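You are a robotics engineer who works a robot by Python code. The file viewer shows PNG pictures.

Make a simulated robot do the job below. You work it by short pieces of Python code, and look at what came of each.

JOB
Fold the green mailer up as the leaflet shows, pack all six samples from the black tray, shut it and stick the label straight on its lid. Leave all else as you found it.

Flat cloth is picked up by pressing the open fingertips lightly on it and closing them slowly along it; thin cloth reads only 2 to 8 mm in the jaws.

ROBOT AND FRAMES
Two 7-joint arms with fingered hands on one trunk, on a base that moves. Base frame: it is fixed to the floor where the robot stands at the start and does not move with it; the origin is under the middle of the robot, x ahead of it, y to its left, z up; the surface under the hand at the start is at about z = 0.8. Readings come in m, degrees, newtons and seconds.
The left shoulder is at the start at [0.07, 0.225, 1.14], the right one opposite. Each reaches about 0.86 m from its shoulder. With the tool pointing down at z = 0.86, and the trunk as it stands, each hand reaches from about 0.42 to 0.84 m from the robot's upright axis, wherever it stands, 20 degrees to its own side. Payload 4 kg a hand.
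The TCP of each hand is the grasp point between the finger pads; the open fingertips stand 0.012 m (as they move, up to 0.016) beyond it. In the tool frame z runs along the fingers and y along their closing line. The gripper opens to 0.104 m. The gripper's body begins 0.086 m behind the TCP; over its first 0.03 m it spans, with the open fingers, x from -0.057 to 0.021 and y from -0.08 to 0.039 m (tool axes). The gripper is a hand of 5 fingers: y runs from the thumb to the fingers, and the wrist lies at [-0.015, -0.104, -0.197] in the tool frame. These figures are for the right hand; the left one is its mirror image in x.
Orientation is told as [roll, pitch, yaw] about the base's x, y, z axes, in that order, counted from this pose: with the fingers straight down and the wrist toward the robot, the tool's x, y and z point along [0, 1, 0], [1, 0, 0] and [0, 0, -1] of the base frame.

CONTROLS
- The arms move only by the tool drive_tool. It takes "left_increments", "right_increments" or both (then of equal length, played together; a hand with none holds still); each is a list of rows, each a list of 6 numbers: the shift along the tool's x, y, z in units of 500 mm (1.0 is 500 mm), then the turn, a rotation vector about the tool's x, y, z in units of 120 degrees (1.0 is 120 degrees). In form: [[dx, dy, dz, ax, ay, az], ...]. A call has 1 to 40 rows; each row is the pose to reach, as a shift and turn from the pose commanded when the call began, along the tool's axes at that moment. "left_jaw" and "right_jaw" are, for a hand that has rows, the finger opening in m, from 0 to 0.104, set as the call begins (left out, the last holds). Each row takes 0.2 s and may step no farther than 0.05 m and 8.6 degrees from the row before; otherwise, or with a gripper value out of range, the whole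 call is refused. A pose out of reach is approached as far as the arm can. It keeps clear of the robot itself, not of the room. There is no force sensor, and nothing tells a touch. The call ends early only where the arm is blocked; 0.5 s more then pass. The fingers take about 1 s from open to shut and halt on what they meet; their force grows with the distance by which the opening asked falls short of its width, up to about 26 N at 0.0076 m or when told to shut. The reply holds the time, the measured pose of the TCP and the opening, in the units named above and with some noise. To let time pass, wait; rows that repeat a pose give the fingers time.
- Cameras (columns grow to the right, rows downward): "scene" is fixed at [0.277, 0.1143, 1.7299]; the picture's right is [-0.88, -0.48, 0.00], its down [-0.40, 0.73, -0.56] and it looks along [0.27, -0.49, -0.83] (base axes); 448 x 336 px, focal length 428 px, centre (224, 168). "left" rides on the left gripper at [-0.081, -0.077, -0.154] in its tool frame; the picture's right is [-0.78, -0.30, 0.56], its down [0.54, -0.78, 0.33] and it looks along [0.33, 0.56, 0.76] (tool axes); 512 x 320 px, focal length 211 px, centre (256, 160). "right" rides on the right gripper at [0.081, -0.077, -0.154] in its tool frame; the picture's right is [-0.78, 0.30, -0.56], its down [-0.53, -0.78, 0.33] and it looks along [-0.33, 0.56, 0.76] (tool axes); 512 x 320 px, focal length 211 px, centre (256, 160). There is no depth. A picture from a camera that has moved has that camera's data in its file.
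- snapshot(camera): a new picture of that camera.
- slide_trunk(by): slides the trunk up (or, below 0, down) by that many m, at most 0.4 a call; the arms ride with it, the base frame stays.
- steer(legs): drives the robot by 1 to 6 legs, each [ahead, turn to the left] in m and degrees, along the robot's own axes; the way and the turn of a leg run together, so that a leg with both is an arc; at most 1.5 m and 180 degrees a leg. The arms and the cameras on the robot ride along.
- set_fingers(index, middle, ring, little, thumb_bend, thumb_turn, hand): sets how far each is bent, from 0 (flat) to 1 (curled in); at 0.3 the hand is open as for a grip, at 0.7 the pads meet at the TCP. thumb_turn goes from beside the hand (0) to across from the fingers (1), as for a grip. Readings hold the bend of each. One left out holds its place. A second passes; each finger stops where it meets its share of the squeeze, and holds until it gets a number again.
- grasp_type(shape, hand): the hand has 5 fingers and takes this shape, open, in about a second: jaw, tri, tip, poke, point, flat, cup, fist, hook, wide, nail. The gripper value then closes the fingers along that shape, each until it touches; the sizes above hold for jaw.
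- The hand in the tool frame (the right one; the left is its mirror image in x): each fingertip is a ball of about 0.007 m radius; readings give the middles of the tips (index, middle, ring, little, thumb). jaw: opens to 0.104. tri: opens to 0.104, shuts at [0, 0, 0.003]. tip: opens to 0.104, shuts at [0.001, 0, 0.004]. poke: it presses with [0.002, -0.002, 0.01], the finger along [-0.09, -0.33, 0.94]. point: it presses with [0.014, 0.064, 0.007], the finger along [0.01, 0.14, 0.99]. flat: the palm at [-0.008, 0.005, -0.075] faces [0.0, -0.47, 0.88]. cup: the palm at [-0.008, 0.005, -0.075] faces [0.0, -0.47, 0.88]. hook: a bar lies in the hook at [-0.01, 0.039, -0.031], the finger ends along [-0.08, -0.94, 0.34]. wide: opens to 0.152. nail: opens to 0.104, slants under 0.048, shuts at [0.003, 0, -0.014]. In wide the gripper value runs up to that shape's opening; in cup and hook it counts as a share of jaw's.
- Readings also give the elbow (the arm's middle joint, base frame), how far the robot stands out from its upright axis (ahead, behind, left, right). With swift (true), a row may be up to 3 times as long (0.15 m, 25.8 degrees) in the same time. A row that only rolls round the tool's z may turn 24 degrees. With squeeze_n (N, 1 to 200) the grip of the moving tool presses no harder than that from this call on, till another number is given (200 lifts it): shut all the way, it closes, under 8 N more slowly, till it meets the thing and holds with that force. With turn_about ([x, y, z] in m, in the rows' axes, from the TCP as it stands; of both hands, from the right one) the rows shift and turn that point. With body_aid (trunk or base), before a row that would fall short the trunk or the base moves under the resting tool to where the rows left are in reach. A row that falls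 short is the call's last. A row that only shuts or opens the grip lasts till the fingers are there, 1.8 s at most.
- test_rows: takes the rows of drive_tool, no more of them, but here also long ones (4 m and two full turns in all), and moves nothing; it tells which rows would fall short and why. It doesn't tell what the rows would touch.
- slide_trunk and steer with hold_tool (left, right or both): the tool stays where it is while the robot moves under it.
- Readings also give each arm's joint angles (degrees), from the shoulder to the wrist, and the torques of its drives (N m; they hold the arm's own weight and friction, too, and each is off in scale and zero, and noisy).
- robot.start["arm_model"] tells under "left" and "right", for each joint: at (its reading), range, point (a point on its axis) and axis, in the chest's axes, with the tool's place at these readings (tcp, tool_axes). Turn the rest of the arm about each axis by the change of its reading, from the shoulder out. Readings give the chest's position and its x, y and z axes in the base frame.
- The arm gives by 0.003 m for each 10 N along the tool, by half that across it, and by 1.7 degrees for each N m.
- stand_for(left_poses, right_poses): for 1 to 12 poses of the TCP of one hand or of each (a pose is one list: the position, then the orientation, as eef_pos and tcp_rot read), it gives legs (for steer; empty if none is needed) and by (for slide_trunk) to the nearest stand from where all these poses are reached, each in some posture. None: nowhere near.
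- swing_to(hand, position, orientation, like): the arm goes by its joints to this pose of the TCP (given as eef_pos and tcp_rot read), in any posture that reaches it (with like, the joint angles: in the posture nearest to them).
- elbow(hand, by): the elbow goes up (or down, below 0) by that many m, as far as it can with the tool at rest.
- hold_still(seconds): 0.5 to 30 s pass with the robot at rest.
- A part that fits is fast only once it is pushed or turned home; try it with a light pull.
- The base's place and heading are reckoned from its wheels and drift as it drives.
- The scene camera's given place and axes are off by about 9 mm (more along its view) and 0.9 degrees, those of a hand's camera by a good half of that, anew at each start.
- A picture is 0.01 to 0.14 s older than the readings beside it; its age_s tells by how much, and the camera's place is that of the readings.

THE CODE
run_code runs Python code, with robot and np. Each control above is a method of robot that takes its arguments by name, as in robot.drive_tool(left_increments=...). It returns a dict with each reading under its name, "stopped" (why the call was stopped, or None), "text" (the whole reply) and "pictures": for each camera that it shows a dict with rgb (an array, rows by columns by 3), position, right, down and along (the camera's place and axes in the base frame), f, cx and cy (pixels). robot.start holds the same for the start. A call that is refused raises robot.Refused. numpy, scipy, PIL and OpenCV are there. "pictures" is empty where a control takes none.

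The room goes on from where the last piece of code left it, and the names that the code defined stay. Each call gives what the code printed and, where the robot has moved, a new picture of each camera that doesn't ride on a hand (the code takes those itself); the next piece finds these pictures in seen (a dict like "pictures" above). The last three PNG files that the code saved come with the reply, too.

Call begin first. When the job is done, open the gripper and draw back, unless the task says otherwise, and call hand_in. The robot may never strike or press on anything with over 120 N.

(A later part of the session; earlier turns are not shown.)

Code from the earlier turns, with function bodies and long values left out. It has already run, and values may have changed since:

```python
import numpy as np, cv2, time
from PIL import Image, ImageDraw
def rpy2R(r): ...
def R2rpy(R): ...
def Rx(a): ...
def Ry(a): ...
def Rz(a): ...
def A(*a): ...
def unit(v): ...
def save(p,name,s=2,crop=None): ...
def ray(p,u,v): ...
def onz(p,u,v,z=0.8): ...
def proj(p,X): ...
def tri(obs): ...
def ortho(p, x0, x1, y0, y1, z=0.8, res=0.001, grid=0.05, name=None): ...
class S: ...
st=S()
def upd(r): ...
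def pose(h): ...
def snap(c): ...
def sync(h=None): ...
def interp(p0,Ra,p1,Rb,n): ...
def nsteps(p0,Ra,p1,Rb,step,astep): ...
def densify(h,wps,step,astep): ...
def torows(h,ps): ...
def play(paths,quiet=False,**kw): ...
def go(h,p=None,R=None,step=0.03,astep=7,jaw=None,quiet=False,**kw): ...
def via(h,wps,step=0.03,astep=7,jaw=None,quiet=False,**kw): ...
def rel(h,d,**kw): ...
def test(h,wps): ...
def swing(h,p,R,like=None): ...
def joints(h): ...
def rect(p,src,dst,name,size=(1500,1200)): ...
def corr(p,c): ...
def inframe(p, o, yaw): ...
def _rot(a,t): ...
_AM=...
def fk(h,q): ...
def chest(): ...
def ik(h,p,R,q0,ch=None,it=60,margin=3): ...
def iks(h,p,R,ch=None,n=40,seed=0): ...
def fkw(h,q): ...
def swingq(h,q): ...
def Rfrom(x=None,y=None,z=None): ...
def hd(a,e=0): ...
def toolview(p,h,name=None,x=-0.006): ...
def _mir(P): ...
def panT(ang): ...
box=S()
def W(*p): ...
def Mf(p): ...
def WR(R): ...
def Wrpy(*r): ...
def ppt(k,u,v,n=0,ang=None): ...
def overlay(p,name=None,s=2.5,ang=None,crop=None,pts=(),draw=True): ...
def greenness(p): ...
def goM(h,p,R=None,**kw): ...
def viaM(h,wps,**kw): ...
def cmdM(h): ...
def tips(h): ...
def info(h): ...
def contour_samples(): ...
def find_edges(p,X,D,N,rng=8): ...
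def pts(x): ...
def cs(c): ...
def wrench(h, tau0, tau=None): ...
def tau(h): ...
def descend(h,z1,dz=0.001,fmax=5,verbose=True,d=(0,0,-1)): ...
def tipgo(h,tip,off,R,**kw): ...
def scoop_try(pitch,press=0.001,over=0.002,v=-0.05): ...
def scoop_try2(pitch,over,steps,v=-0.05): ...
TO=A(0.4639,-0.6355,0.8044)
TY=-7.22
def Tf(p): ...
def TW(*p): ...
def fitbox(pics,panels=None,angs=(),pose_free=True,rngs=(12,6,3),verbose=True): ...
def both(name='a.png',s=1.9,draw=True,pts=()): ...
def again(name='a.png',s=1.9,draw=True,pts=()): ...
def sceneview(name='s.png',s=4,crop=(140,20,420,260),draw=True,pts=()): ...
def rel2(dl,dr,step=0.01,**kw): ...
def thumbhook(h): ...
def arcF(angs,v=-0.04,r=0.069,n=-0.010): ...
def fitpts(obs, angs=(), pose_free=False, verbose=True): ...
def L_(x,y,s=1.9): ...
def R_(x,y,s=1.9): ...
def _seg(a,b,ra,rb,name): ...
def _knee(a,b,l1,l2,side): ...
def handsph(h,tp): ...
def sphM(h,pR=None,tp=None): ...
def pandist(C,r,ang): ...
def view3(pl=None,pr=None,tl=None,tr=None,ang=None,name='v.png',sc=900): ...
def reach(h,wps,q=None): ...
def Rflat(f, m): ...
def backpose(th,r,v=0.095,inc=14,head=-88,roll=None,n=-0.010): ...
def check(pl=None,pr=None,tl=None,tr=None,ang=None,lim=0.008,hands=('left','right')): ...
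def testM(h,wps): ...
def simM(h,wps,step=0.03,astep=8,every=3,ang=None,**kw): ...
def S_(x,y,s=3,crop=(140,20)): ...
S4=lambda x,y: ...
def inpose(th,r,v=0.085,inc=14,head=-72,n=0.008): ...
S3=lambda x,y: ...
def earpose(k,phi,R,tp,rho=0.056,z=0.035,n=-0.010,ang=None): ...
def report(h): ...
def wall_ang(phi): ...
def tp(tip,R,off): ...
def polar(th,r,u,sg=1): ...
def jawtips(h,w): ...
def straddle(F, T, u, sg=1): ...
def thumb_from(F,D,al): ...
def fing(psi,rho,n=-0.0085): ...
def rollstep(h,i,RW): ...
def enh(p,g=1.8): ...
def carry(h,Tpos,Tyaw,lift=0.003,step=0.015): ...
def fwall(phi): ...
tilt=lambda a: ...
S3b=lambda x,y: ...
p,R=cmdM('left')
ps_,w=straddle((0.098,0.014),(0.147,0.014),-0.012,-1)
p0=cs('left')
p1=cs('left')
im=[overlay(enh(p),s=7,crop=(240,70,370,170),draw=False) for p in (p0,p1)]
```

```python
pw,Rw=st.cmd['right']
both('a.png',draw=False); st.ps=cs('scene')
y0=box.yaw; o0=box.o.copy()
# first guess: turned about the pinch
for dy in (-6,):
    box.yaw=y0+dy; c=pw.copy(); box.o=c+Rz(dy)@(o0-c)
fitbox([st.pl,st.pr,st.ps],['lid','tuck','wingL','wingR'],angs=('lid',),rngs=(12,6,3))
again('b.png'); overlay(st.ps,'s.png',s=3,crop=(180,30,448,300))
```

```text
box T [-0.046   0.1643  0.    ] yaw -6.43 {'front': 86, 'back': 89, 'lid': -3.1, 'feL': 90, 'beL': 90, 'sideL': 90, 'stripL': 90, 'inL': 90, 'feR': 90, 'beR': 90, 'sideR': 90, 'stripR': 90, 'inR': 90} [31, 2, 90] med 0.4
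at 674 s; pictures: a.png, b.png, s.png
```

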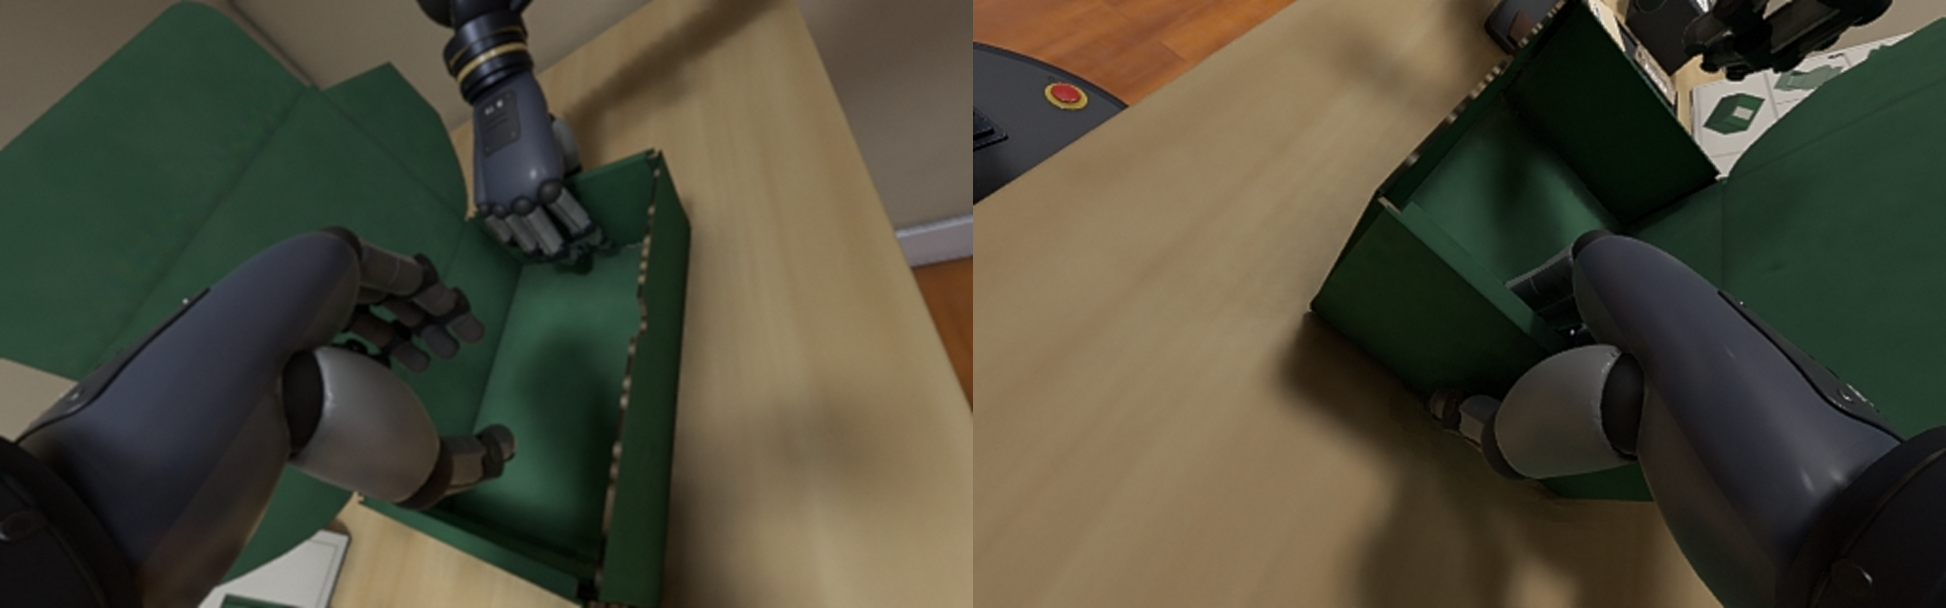

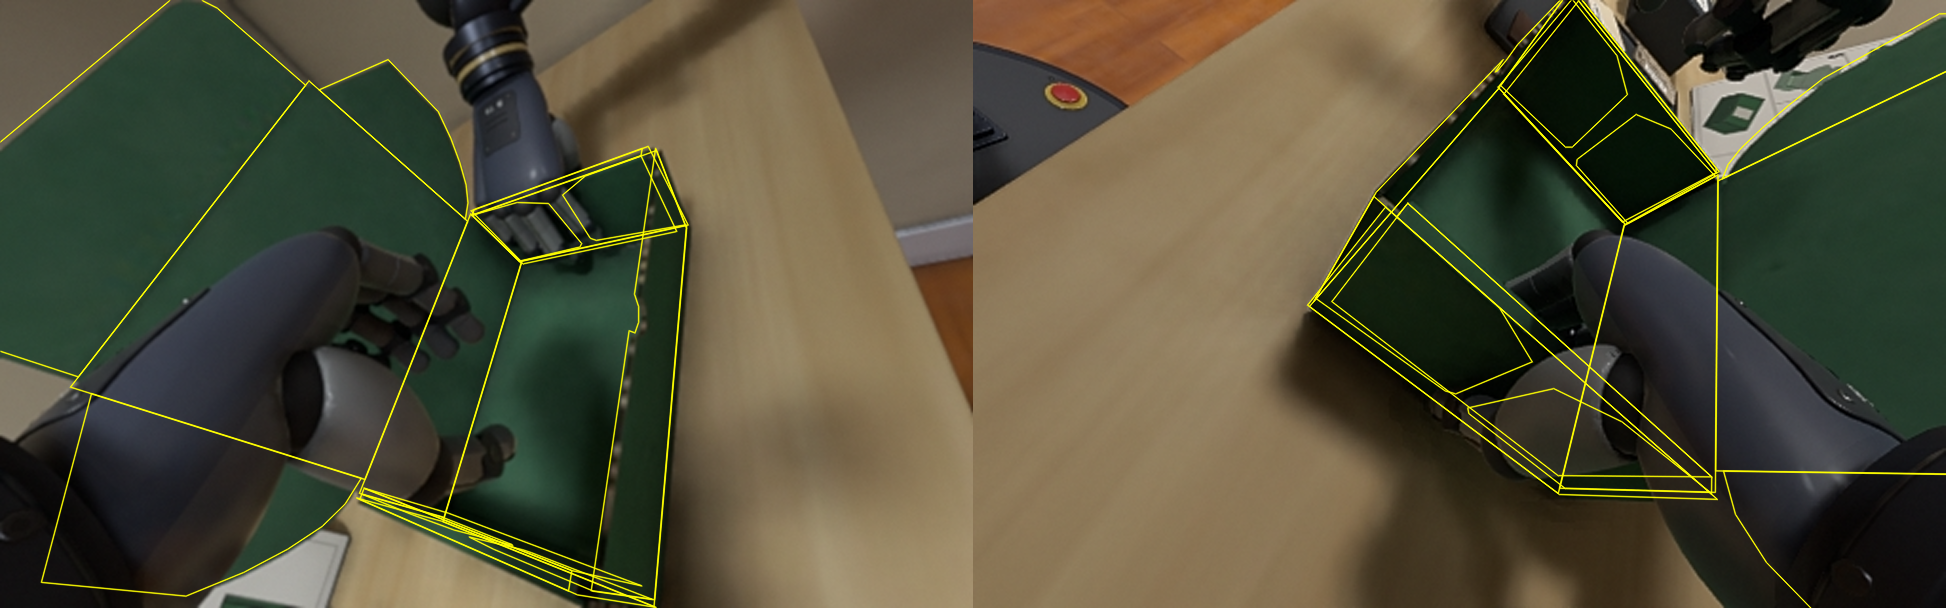

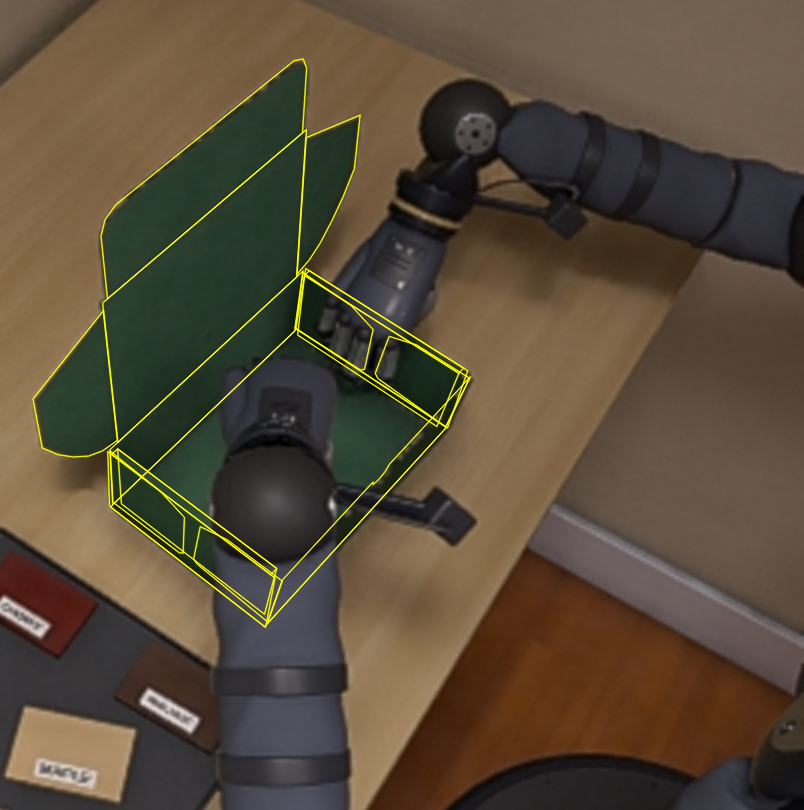

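```python
def wingpose(h,al,psi,s=0.112,d=0.055,lid=None,pitch=0):
    sg=1 if h=='left' else -1;k='wingL' if sg>0 else 'wingR'
    a=dict(box.ang);a[k]=al
    if lid is not None: a['lid']=lid
    X=ppt(k,0.164+s,sg*(0.115+d),-0.0015,a)
    z=A(np.sin(np.radians(psi)),-sg*np.cos(np.radians(psi)),0);y=A(np.cos(np.radians(psi)),sg*np.sin(np.radians(psi)),0)
    R=Rfrom(y=y,z=z)
    if pitch: R=R@Ry(pitch*sg)
    return X-0.0035*R[:,2],R
sv=(box.o.copy(),box.yaw)
for Tu,Tv,Ty in ((-0.046,0.164,-6),(0.03,0.125,-6),(0.06,0.11,-8)):
    box.o=TW(Tu,Tv,0);box.yaw=TY+Ty;print('---',Tu,Tv,Ty)
    for h in ('left','right'):
      for pitch in (0,):
        sol=iks(h,W(wingpose(h,0,0,pitch=pitch)[0]),WR(wingpose(h,0,0,pitch=pitch)[1]),n=25)
        sol.sort(key=lambda s:-s[2])
        seen_=[]
        for q,P,mg in sol:
            key=(q[5]>0,q[4]>0)
            if key in seen_: continue
            seen_.append(key)
            out=reach(h,[wingpose(h,al,ps,pitch=pitch) for al,ps in ((0,0),(0,15),(30,30),(60,45),(100,60))],q)
            print(h,pitch,np.round(out[0][0]),np.round(out[0][2],2),'->',np.round(out[-1][0]),np.round(out[-1][2],2),'e',round(max(o[1] for o in out),4))
box.o,box.yaw=sv
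print(_AM['left']['rng'].T,_AM['right']['rng'].T,joints('left'),joints('right'))
```

```text
--- -0.046 0.164 -6
left 0 [ 17.  24.  13.  84. 102. -64.  18.] [-0.32  0.51  0.11] -> [-12. -20.   2. 127. -13. -22.  83.] [-0.52  0.29  0.08] e 0.0
left 0 [ 61.  67. -89.  84.  30.  39. 134.] [-0.27  0.65  0.32] -> [ 23.  47. -60. 127. 133.  77.  -3.] [-0.31  0.6   0.18] e 0.0003
left 0 [  69.   66. -100.   84. -143.  -40.  -51.] [-0.26  0.65  0.34] -> [  51.   52.  -92.  127.  -39.  -91. -169.] [-0.24  0.6   0.25] e 0.0001
left 0 [  25.    7.   33.   84. -100.   84. -162.] [-0.29  0.41  0.1 ] -> [ -12.  -20.    9.  125. -161.   19. -125.] [-0.52  0.29  0.08] e 0.0298
right 0 [  72.   46. -102.   81.   42.   32.  124.] [-0.35 -0.32  0.32] -> [ -9. -20. -20. 115. -51. -24. 116.] [-0.54  0.07  0.09] e 0.0002
right 0 [ 31.  30. -28.  81. 119. -39.  13.] [-0.4  -0.24  0.15] -> [ 38.  26. -76. 115. 135.  82.  -8.] [-0.37 -0.22  0.16] e 0.0001
right 0 [  78.   45. -111.   82. -129.  -35.  -61.] [-0.34 -0.31  0.33] -> [  64.   27. -104.  115.  -31.  -97. -169.] [-0.29 -0.23  0.25] e 0.0003
right 0 [  28.   25.  -20.   81.  -70.   44. -164.] [-0.4  -0.21  0.14] -> [ -11.  -20.   -8.  113. -161.    9. -130.] [-0.55  0.07  0.09] e 0.0602
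--- 0.03 0.125 -6
left 0 [ 32.  26.  -3.  65. 109. -57.  10.] [-0.25  0.5   0.15] -> [  2. -20.   2. 112. -27. -22.  95.] [-0.44  0.27  0.08] e 0.0003
left 0 [  76.   51. -109.   65.   42.   44.  134.] [-0.19  0.59  0.33] -> [ 43.  42. -73. 112. 142.  78.   3.] [-0.23  0.56  0.21] e 0.0001
left 0 [  74.   52. -105.   65. -142.  -43.  -45.] [-0.2   0.59  0.33] -> [  56.   43.  -89.  112.  -33.  -83. -169.] [-0.2   0.56  0.25] e 0.0001
left 0 [ 44.  47. -48.  65. -19.  40. 167.] [-0.24  0.58  0.23] -> [  9.  15. -25. 112. -48. -48. 148.] [-0.37  0.45  0.08] e 0.0
right 0 [ 46.  23. -29.  54. 125. -50.   1.] [-0.33 -0.21  0.19] -> [ 51.  29. -81. 103. 144.  75.   3.] [-0.33 -0.24  0.21] e 0.0001
right 0 [  78.   33. -112.   54.   41.   46.  138.] [-0.29 -0.27  0.33] -> [  6. -20. -10. 103. -39. -22. 107.] [-0.46  0.05  0.09] e 0.0002
right 0 [  79.   33. -114.   54. -137.  -47.  -43.] [-0.29 -0.27  0.33] -> [   5.  -20.   -0.  100. -161.   12. -128.] [-0.47  0.05  0.09] e 0.0514
right 0 [ 60.  34. -71.  54.  -5.  41. 160.] [-0.32 -0.26  0.26] -> [ 11.  -3. -24. 103. -49. -36. 135.] [-0.45 -0.04  0.07] e 0.0
--- 0.06 0.11 -8
left 0 [ 43.  23.  -7.  50. 110. -60.   3.] [-0.21  0.48  0.18] -> [  9. -20.   4. 105. -23. -21.  91.] [-0.41  0.27  0.09] e 0.0
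left 0 [  75.   42. -108.   50.   37.   50.  142.] [-0.17  0.55  0.32] -> [ 47.  39. -73. 105. 144.  72.   4.] [-0.22  0.54  0.21] e 0.0002
left 0 [  75.   42. -108.   50. -143.  -50.  -38.] [-0.17  0.54  0.32] -> [  57.   40.  -86.  105.  -32.  -76. -169.] [-0.2   0.54  0.25] e 0.0002
left 0 [ 54.  40. -56.  50. -16.  47. 165.] [-0.2   0.54  0.25] -> [ 14.  12. -23. 105. -46. -43. 146.] [-0.35  0.43  0.08] e 0.0002
right 0 [ 50.  20. -26.  44. 123. -53.  -2.] [-0.31 -0.2   0.2 ] -> [ 53.  28. -80.  98. 145.  73.   4.] [-0.32 -0.23  0.21] e 0.0001
right 0 [  78.   29. -116.   44.   44.   50.  141.] [-0.28 -0.25  0.32] -> [ 55.  28. -83.  98. 147.  74.   6.] [-0.32 -0.23  0.22] e 0.0001
right 0 [  78.   29. -115.   44. -137.  -50.  -39.] [-0.28 -0.25  0.32] -> [  62.   28.  -91.   98.  -30.  -77. -169.] [-0.3  -0.24  0.25] e 0.0001
right 0 [ 61.  29. -66.  44. -11.  45. 162.] [-0.3  -0.24  0.25] -> [ 17.   1. -27.  98. -51. -40. 143.] [-0.42 -0.07  0.08] e 0.0001
[[ -66.  -23. -147.    2. -164. -115. -172.]
 [ 170.  147.  147.  144.  164.  115.  172.]] [[ -66.  -23. -147.    2. -164. -115. -172.]
 [ 170.  147.  147.  144.  164.  115.  172.]] [ 17.7  42.7 -20.2 124.8  62.4 -65.7 -11.2] [ 40.7  17.5 -41.2  81.   71.6 -86.  -62.6]
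at 674 s; pictures: none, as the robot has not moved
```

```python
goM('left',cmdM('left')[0]+A(-0.03,0.05,0.05),step=0.03,quiet=True)
print(check())
carry('right',(0.0,0.125),-6,lift=0.002,step=0.012)
goM('right',cmdM('right')[0],jaw=0.045,quiet=True); upd(robot.hold_still(seconds=0.8))
p,R=cmdM('right')
viaM('right',[(p+A(0,0,0.11),R),(A(-0.09,-0.2,0.16),rpy2R([0,-10,60]))],step=0.025)
both('a.png',draw=False); st.ps=cs('scene')
fitbox([st.pl,st.pr,st.ps],['lid','tuck','wingL','wingR'],angs=('lid',),rngs=(12,6,3))
again('a.png'); overlay(st.ps,'s.png',s=3,crop=(60,0,448,336))
```

```text
LR 174(iT,i1) | r-base:iT+6,tT+7,mT+7 | r-feR:tT-4,t2-1,iT+6,i2+7 | r-beR:rT+6 | r-sideR:tT-7,t2-4,t1+5 | r-inR:rT-1,iT-1,i2+0,mT+1
right pos [ 0.4436 -0.6257  0.8231] rpy [-0.   0.1 83.7] err mm [ 1.2 -0.7  1.2] deg [-0.1  0.  -0.1] w 0.0015
right pos [ 0.3482 -0.688   0.9643] rpy [ -0.3 -10.2  46.9] err mm [ 1.9 -2.4 -0.1] deg [-0.1 -0.4  0.1] w 0.0446
box T [-0.0026  0.1258  0.    ] yaw -3.24 {'front': 86, 'back': 89, 'lid': -3.1, 'feL': 90, 'beL': 90, 'sideL': 90, 'stripL': 90, 'inL': 90, 'feR': 90, 'beR': 90, 'sideR': 90, 'stripR': 90, 'inR': 90} [30, 21, 90] med 0.43
at 683 s; pictures: scene, a.png, s.png
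```

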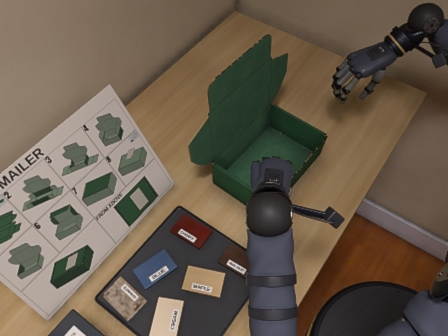

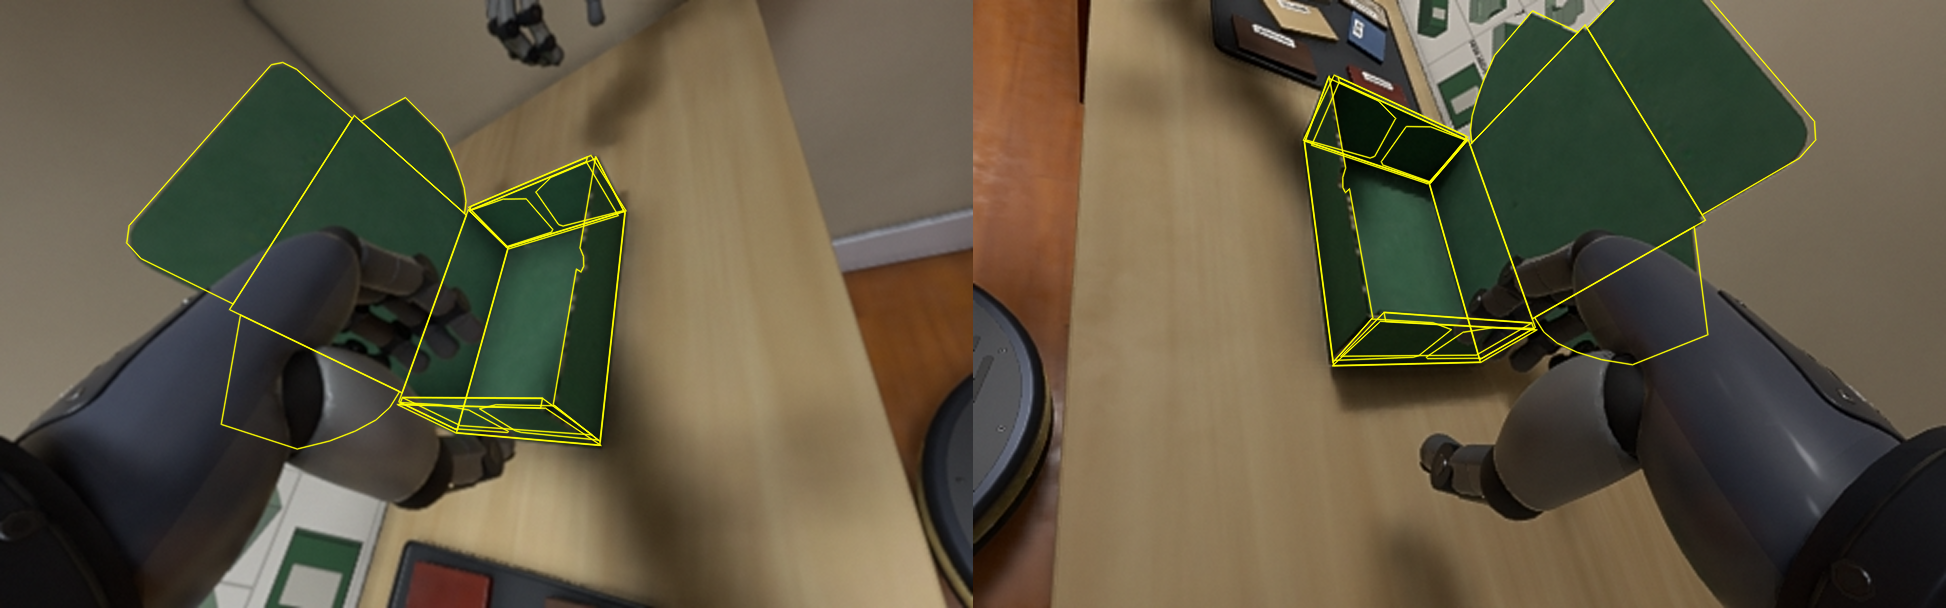

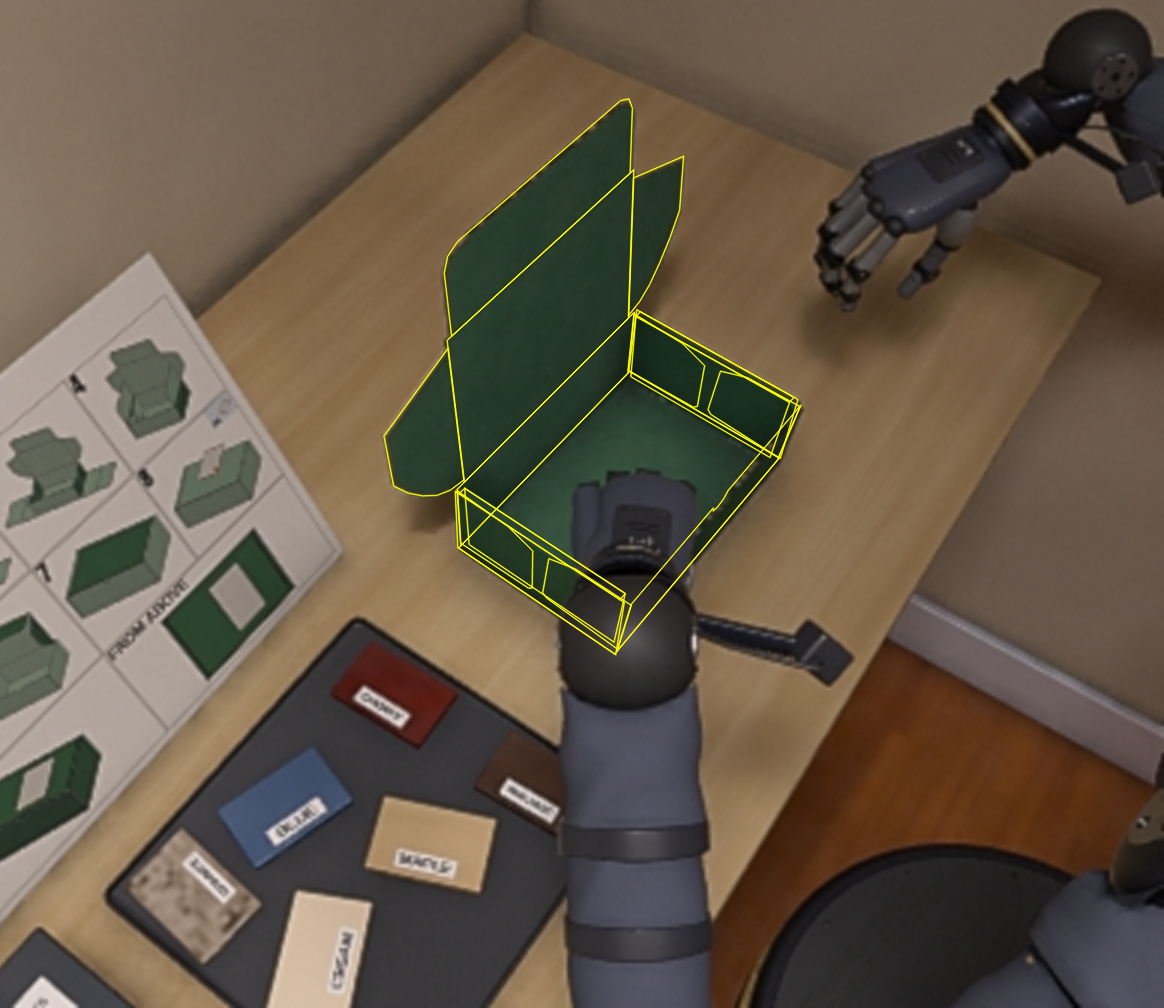

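```python
def TR(R): return Rz(TY)@R
def goT(h,p,R=None,**kw): return go(h,TW(p),None if R is None else TR(R),**kw)
def viaT(h,wps,**kw): return via(h,[(TW(p),None if R is None else TR(R)) for p,R in wps],**kw)
def cmdT(h): return Tf(st.cmd[h][0]),Rz(-TY)@st.cmd[h][1]
def T2M(p,R): return Mf(TW(p)),Rz(TY-box.yaw)@R
def simT(h,wps,**kw): return simM(h,[T2M(*w) for w in wps],**kw)
def inT(p): return inframe(p,TO,TY)
V=[(A(0.0,0.50,0.13),rpy2R([0,0,-60])),(A(0.02,0.66,0.13),rpy2R([0,0,-60]))]
simT('left',V,every=4)
trayp=[]
for v in V:
    goT('left',*v); trayp.append(cs('left'))
Image.fromarray(np.hstack([overlay(p,s=1.9,draw=False) for p in trayp])).save('a.png')
info('left')
```

```text
0 [ 12.  55.  -5. 128.  79. -68. -14.]  [-0.34  0.64  0.21] LR 284(m1,m1)
4 [ 10.  61.   0. 113.  87. -72. -29.]  [-0.35  0.66  0.24] LR 383(m1,m1)
8 [ 17.  63.  -3.  94.  89. -78. -43.]  [-0.33  0.66  0.25] LR 484(i1,m1)
12 [ 20.  66.  -1.  75.  95. -84. -61.]  [-0.33  0.67  0.27] LR 591(i1,m1)
14 [ 28.  66.  -4.  61.  94. -89. -71.]  [-0.31  0.67  0.28] LR 645(i1,m1)
left pos [ 0.5272 -0.1379  0.9343] rpy [  0.1  -0.1 -67. ] err mm [ 0.5  1.6 -0.1] deg [-0.1 -0.1  0.2] w 0.0399
left pos [0.5655 0.0179 0.9343] rpy [  0.   -0.3 -67.2] err mm [-1.2  1.1 -0.1] deg [-0.3 -0.1  0. ] w 0.0399
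left q [ 27.  66.  -3.  62.  94. -89. -70.] elbowM [-0.3413  0.5275  0.2796] tcpM [-0.009   0.5356  0.1299]
at 687 s; pictures: scene, a.png
```

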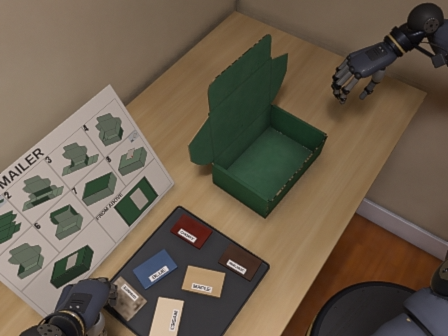

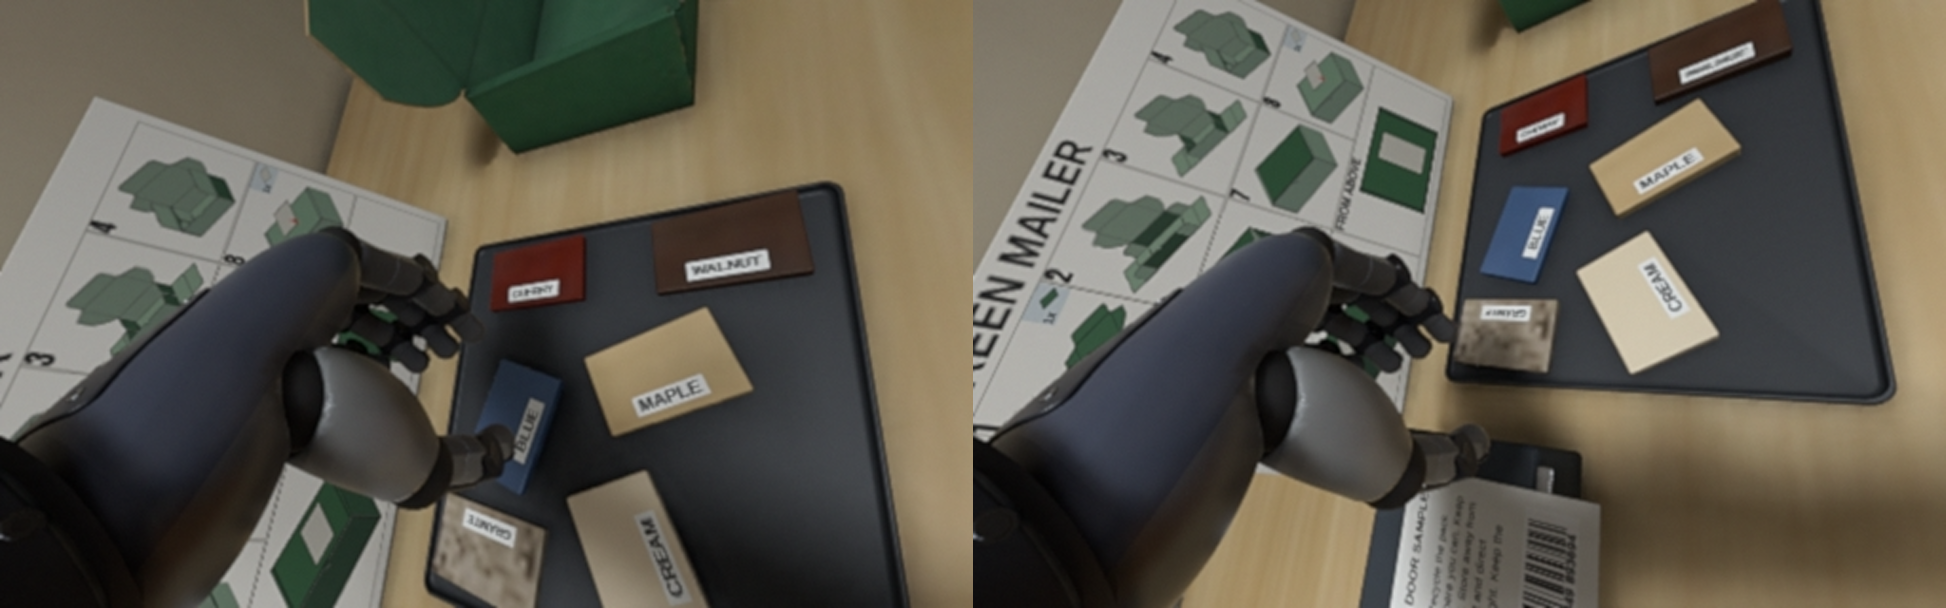

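```python
c1=dict(walnut=[(652,224),(796,192),(814,270),(657,290)],cherry=[(494,251),(584,236),(585,297),(491,308)],maple=[(585,357),(708,308),(753,389),(615,434)],blue=[(503,359),(563,380),(519,492),None],cream=[(567,497),(646,471),None,None],granite=[(450,495),(547,528),None,(432,567)])
c2=dict(walnut=[(1650,45),(1777,0),(1791,48),(1656,96)],cherry=[(1502,110),(1586,75),(1588,118),(1500,151)],maple=[(1590,167),(1701,99),(1741,146),(1616,212)],blue=[(1512,186),(1568,188),(1533,280),(1481,271)],cream=[(1577,271),(1646,231),(1719,334),(1632,372)],granite=[(1464,299),(1557,300),(1549,371),(1453,360)])
pa,pb=[inT(p) for p in trayp]
for k in c1:
    for a,b in zip(c1[k],c2[k]):
        if a: print(k,*tri([(pa,*L_(*a)),(pb,*R_(*b))]))
st.ps=cs('scene')
ims=[ortho(p,-0.18,0.15,0.32,0.68,z=0.010,res=0.00057,grid=0.05) for p in (pa,pb,inT(st.ps))]
Image.fromarray(np.hstack(ims)).save('o.png')
```

```text
walnut [-0.0523  0.3686  0.0179] [0.0, 0.0]
walnut [-0.1346  0.354   0.0004] [0.0002, 0.0002]
walnut [-0.1366  0.4121  0.0096] [0.0007, 0.0007]
walnut [-0.0543  0.4167  0.0123] [0.0003, 0.0003]
cherry [0.0906 0.3598 0.0053] [0.0007, 0.0007]
cherry [0.0017 0.3631 0.0092] [0.0002, 0.0002]
cherry [-0.0032  0.4173  0.0135] [0.0004, 0.0004]
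cherry [0.0826 0.4187 0.0111] [0.0001, 0.0001]
maple [-0.0031  0.4612  0.006 ] [0.0001, 0.0001]
maple [-0.0835  0.4309  0.0097] [0.0, 0.0]
maple [-0.1037  0.4808  0.011 ] [0.0002, 0.0002]
maple [-0.0266  0.5125  0.0118] [0.0012, 0.0012]
blue [0.0647 0.4636 0.0112] [0.0006, 0.0006]
blue [0.0128 0.4786 0.0084] [0.0008, 0.0008]
blue [0.0384 0.5584 0.0105] [0.0003, 0.0003]
cream [0.0029 0.5552 0.0101] [0.0001, 0.0001]
cream [-0.046   0.532   0.0112] [0.0006, 0.0006]
granite [0.0989 0.5705 0.0134] [0.0014, 0.0014]
granite [0.0174 0.5765 0.0082] [0.0006, 0.0006]
granite [0.1081 0.6226 0.0082] [0.0005, 0.0005]
at 687 s; pictures: o.png
```

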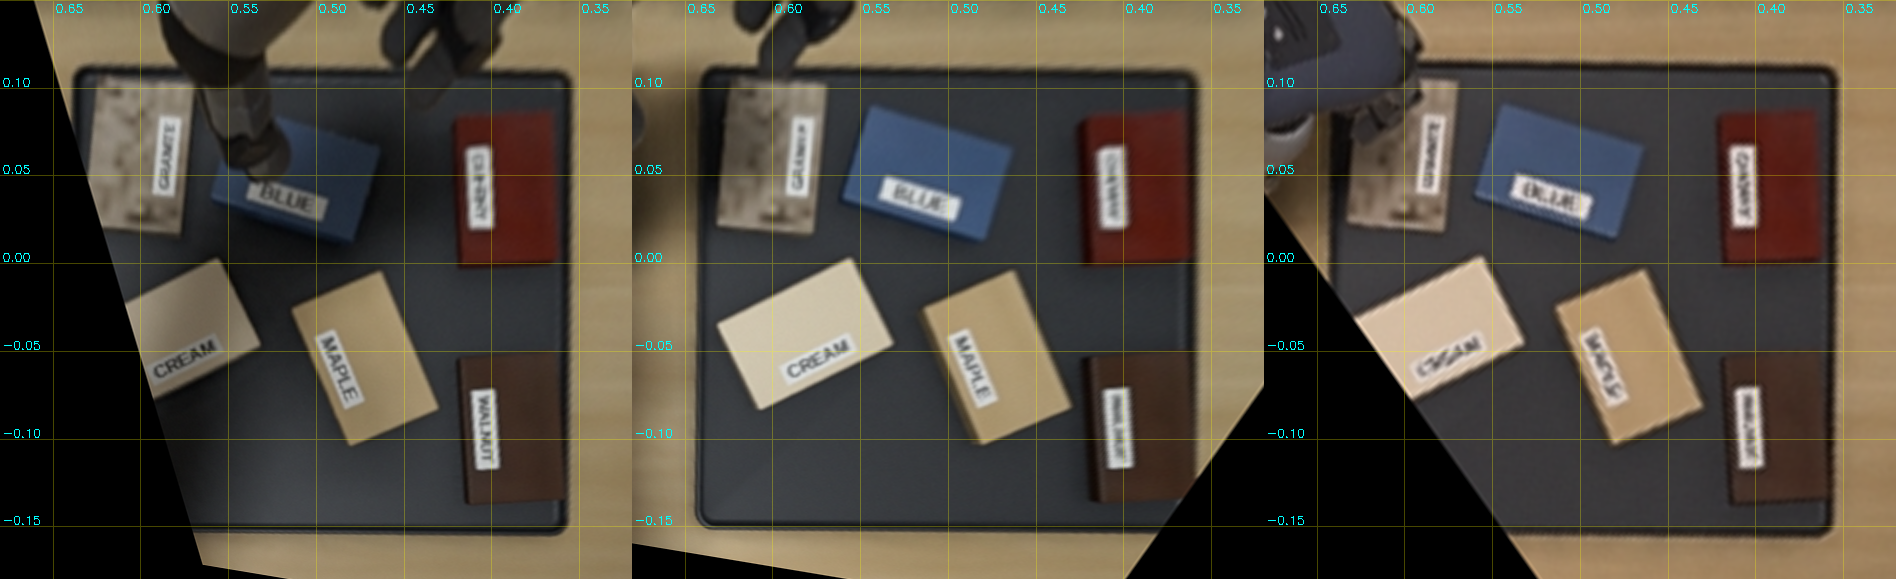

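```python
print(pa['position'],pb['position'])
V=[(A(-0.06,0.56,0.10),rpy2R([0,-25,-50])),(A(-0.075,0.48,0.045),rpy2R([0,-40,-50]))]
simT('left',V,every=3)
print(testM('left',[T2M(*v) for v in V]))
```

```text
[-0.1124  0.5236  0.281 ] [-0.0929  0.683   0.2801]
0 [ 12.  67.   7.  70. 100. -83. -68.]  [-0.35  0.68  0.27] LR 628(m1,m1)
3 [-18.  54.  33.  91. 105. -71. -63.]  [-0.44  0.67  0.21] LR 574(m1,m1)
6 [-21.  39.  34.  99. 107. -65. -70.]  [-0.48  0.62  0.15] LR 525(m1,m1)
8 [-20.  30.  32.  99. 109. -63. -79.]  [-0.5   0.58  0.12] LR 492(iT,iT) | l-TRAY:tT+2
every row is in reach
at 687 s; pictures: scene
```

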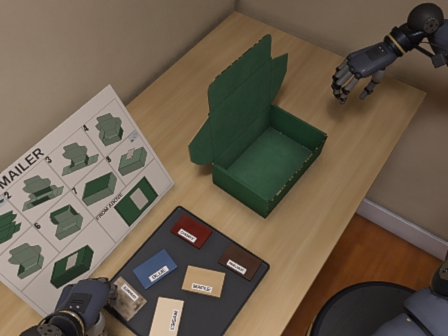

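```python
V=[(A(-0.06,0.56,0.10),rpy2R([0,-25,-50])),(A(-0.085,0.50,0.06),rpy2R([0,-40,-40]))]
viaT('left',V); p=cs('left'); trayp.append(p); print(inT(p)['position'])
overlay(enh(p,1.5),'a.png',s=3.8,draw=False)
```

```text
left pos [ 0.4408 -0.1298  0.8632] rpy [  0.1 -40.3 -46.8] err mm [-1.6 -1.  -1.2] deg [-0.2 -0.3  0.5] w 0.0399
[-0.261   0.5318  0.127 ]
at 689 s; pictures: scene, a.png
```

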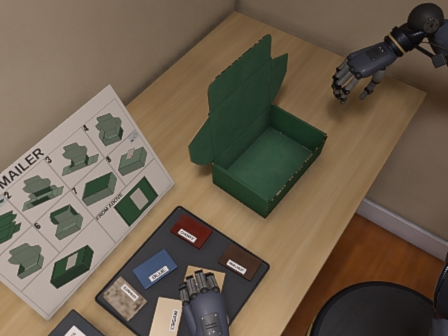

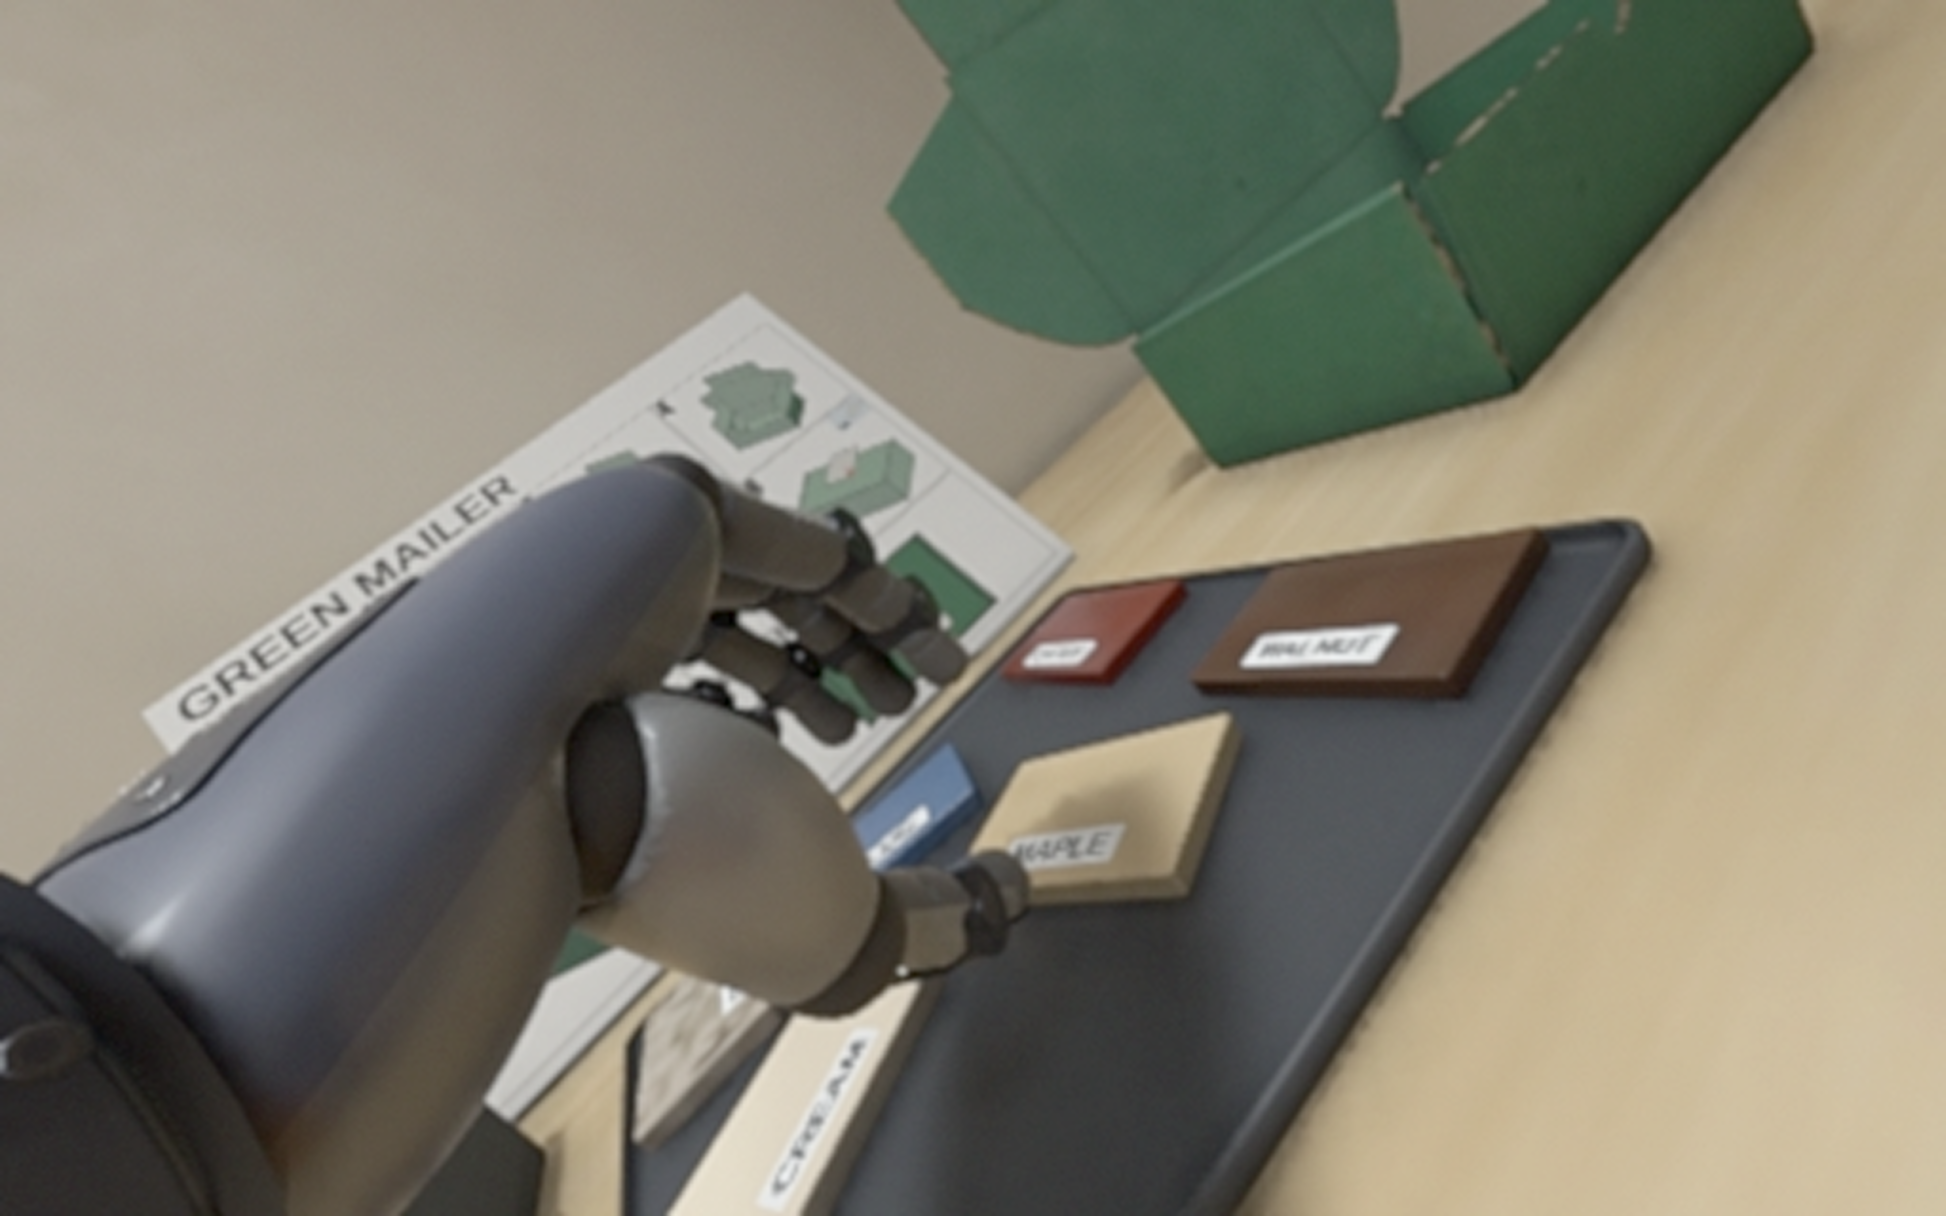

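```python
pc=inT(trayp[2]);psT=inT(st.ps)
def Z(x,y): return (x/3.8,y/3.8)
# top corners, bottom corners in low view
for nm,top,bot,a,b in (('maple FL',(1174,877),(1189,895),(753,389),(1741,146)),('maple FR',(1229,713),(1243,737),(708,308),(1701,99)),('walnut FL',(1447,678),(1464,697),(814,270),(1791,48)),('walnut FR',(1535,528),(1551,547),(796,192),(1777,0)),('cherry FL',(1103,672),(1112,684),(585,297),(1588,118))):
    X,e=tri([(pc,*Z(*top)),(pa,*L_(*a)),(pb,*R_(*b))])
    hs=np.arange(0,0.02,0.0002);d=[np.linalg.norm(proj(pc,X-A(0,0,h))-proj(pc,X)-(np.array(Z(*bot))-Z(*top))) for h in hs]
    print(nm,X,e,'thick',hs[np.argmin(d)],round(min(d),2))
save(enh(trayp[2],1.8),'z1.png',s=12,crop=(300,120,450,210))
```

```text
maple FL [-0.1038  0.4799  0.0082] [0.0008, 0.0004, 0.0011] thick 0.0064 0.1
maple FR [-0.0835  0.4309  0.01  ] [0.0004, 0.0001, 0.0002] thick 0.0086 0.92
walnut FL [-0.1369  0.4113  0.008 ] [0.0004, 0.0007, 0.0009] thick 0.0066 0.94
walnut FR [-0.1338  0.3592  0.0076] [0.0014, 0.0008, 0.0021] thick 0.0068000000000000005 1.03
cherry FL [-0.0022  0.4158  0.0105] [0.0009, 0.0004, 0.0013] thick 0.006 0.13
at 689 s; pictures: z1.png
```

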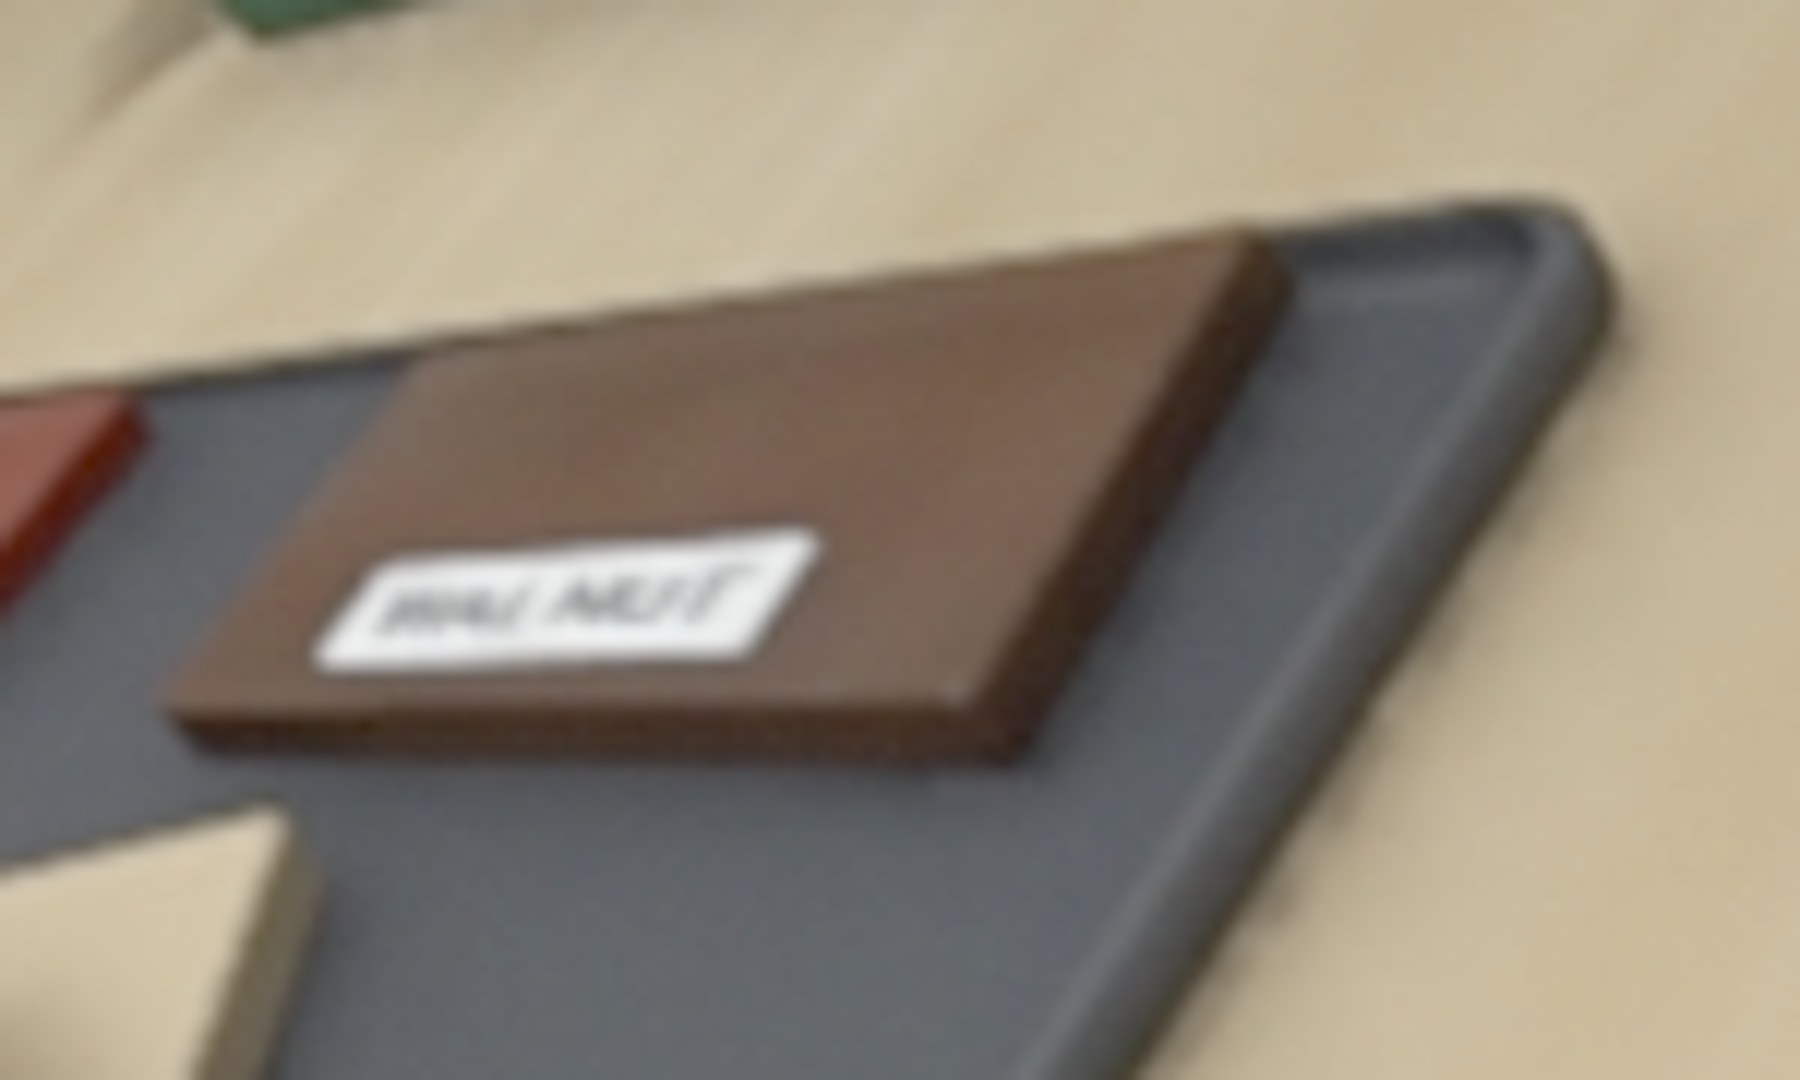

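```python
def rectfit(cs_,ps,z=0.009):
    P=np.array([onz(p,*c,z)[:2] for p,C in zip(ps,cs_) for c in C]);return P
SM={}
for k in c1:
    obs=[(i,onz(pa,*L_(*a),0.009)[:2]) for i,a in enumerate(c1[k]) if a]+[(i,onz(pb,*R_(*b),0.009)[:2]) for i,b in enumerate(c2[k])]
    C=np.array([np.mean([x for j,x in obs if j==i],0) for i in range(4)])
    e1=(C[1]-C[0]+C[2]-C[3])/2;e2=(C[3]-C[0]+C[2]-C[1])/2
    L,Wd=(e1,e2) if np.linalg.norm(e1)>np.linalg.norm(e2) else (e2,e1)
    a=(np.degrees(np.arctan2(L[1],L[0]))+90)%180-90
    SM[k]=(C.mean(0),a);print(k,C.mean(0),round(a,1),round(np.linalg.norm(L),4),round(np.linalg.norm(Wd),4))
c,a=SM['maple']
goT('left',A(*c,0.08),rpy2R([0,0,a-90]))
upd(robot.grasp_type(shape='tri',hand='left'))
for w in (0.08,0.07,0.06,0.052):
    goT('left',cmdT('left')[0],jaw=w,quiet=True);upd(robot.hold_still(seconds=0.7));print(w,st.r['left_gripper_width'],np.array(st.r['left_fingertips']).ravel())
info('left')
```

```text
walnut [-0.0936  0.3871] 0.6 0.083 0.052
cherry [0.0431 0.3893] 1.1 0.086 0.0527
maple [-0.0543  0.4711] 22.1 0.0848 0.0534
blue [0.0518 0.5106] 72.7 0.0839 0.0542
cream [-0.0402  0.5809] -63.2 0.0845 0.054
granite [0.0619 0.5999] -4.9 0.0862 0.0537
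left pos [ 0.469  -0.1604  0.8842] rpy [  0.1   0.2 -74.7] err mm [-0.3  0.9 -0.2] deg [ 0.2 -0.   0.4] w 0.0399
0.08 0.0827 [-0.0096  0.0479  0.0038  0.0085  0.0474  0.0043  0.0246 -0.0077 -0.0551  0.0368 -0.0082 -0.0612 -0.0003 -0.0476  0.003 ]
0.07 0.0712 [-0.0091  0.0416  0.0037  0.0087  0.0426  0.0039  0.0252 -0.0073 -0.0568  0.0355 -0.0075 -0.0618  0.0001 -0.0421  0.0032]
0.06 0.0606 [-0.0088  0.0367  0.0036  0.01    0.0371  0.0029  0.0242 -0.0065 -0.0556  0.0359 -0.0088 -0.061  -0.0001 -0.0391  0.0037]
0.052 0.0519 [-0.0086  0.0332  0.0039  0.0082  0.0327  0.0042  0.0248 -0.0073 -0.056   0.0376 -0.007  -0.0621 -0.0008 -0.0339  0.0028]
left q [  1.  59.   5. 104.  87. -76. -48.] elbowM [-0.4012  0.5187  0.2222] tcpM [-0.0716  0.3426  0.08  ]
at 699 s; pictures: scene
```

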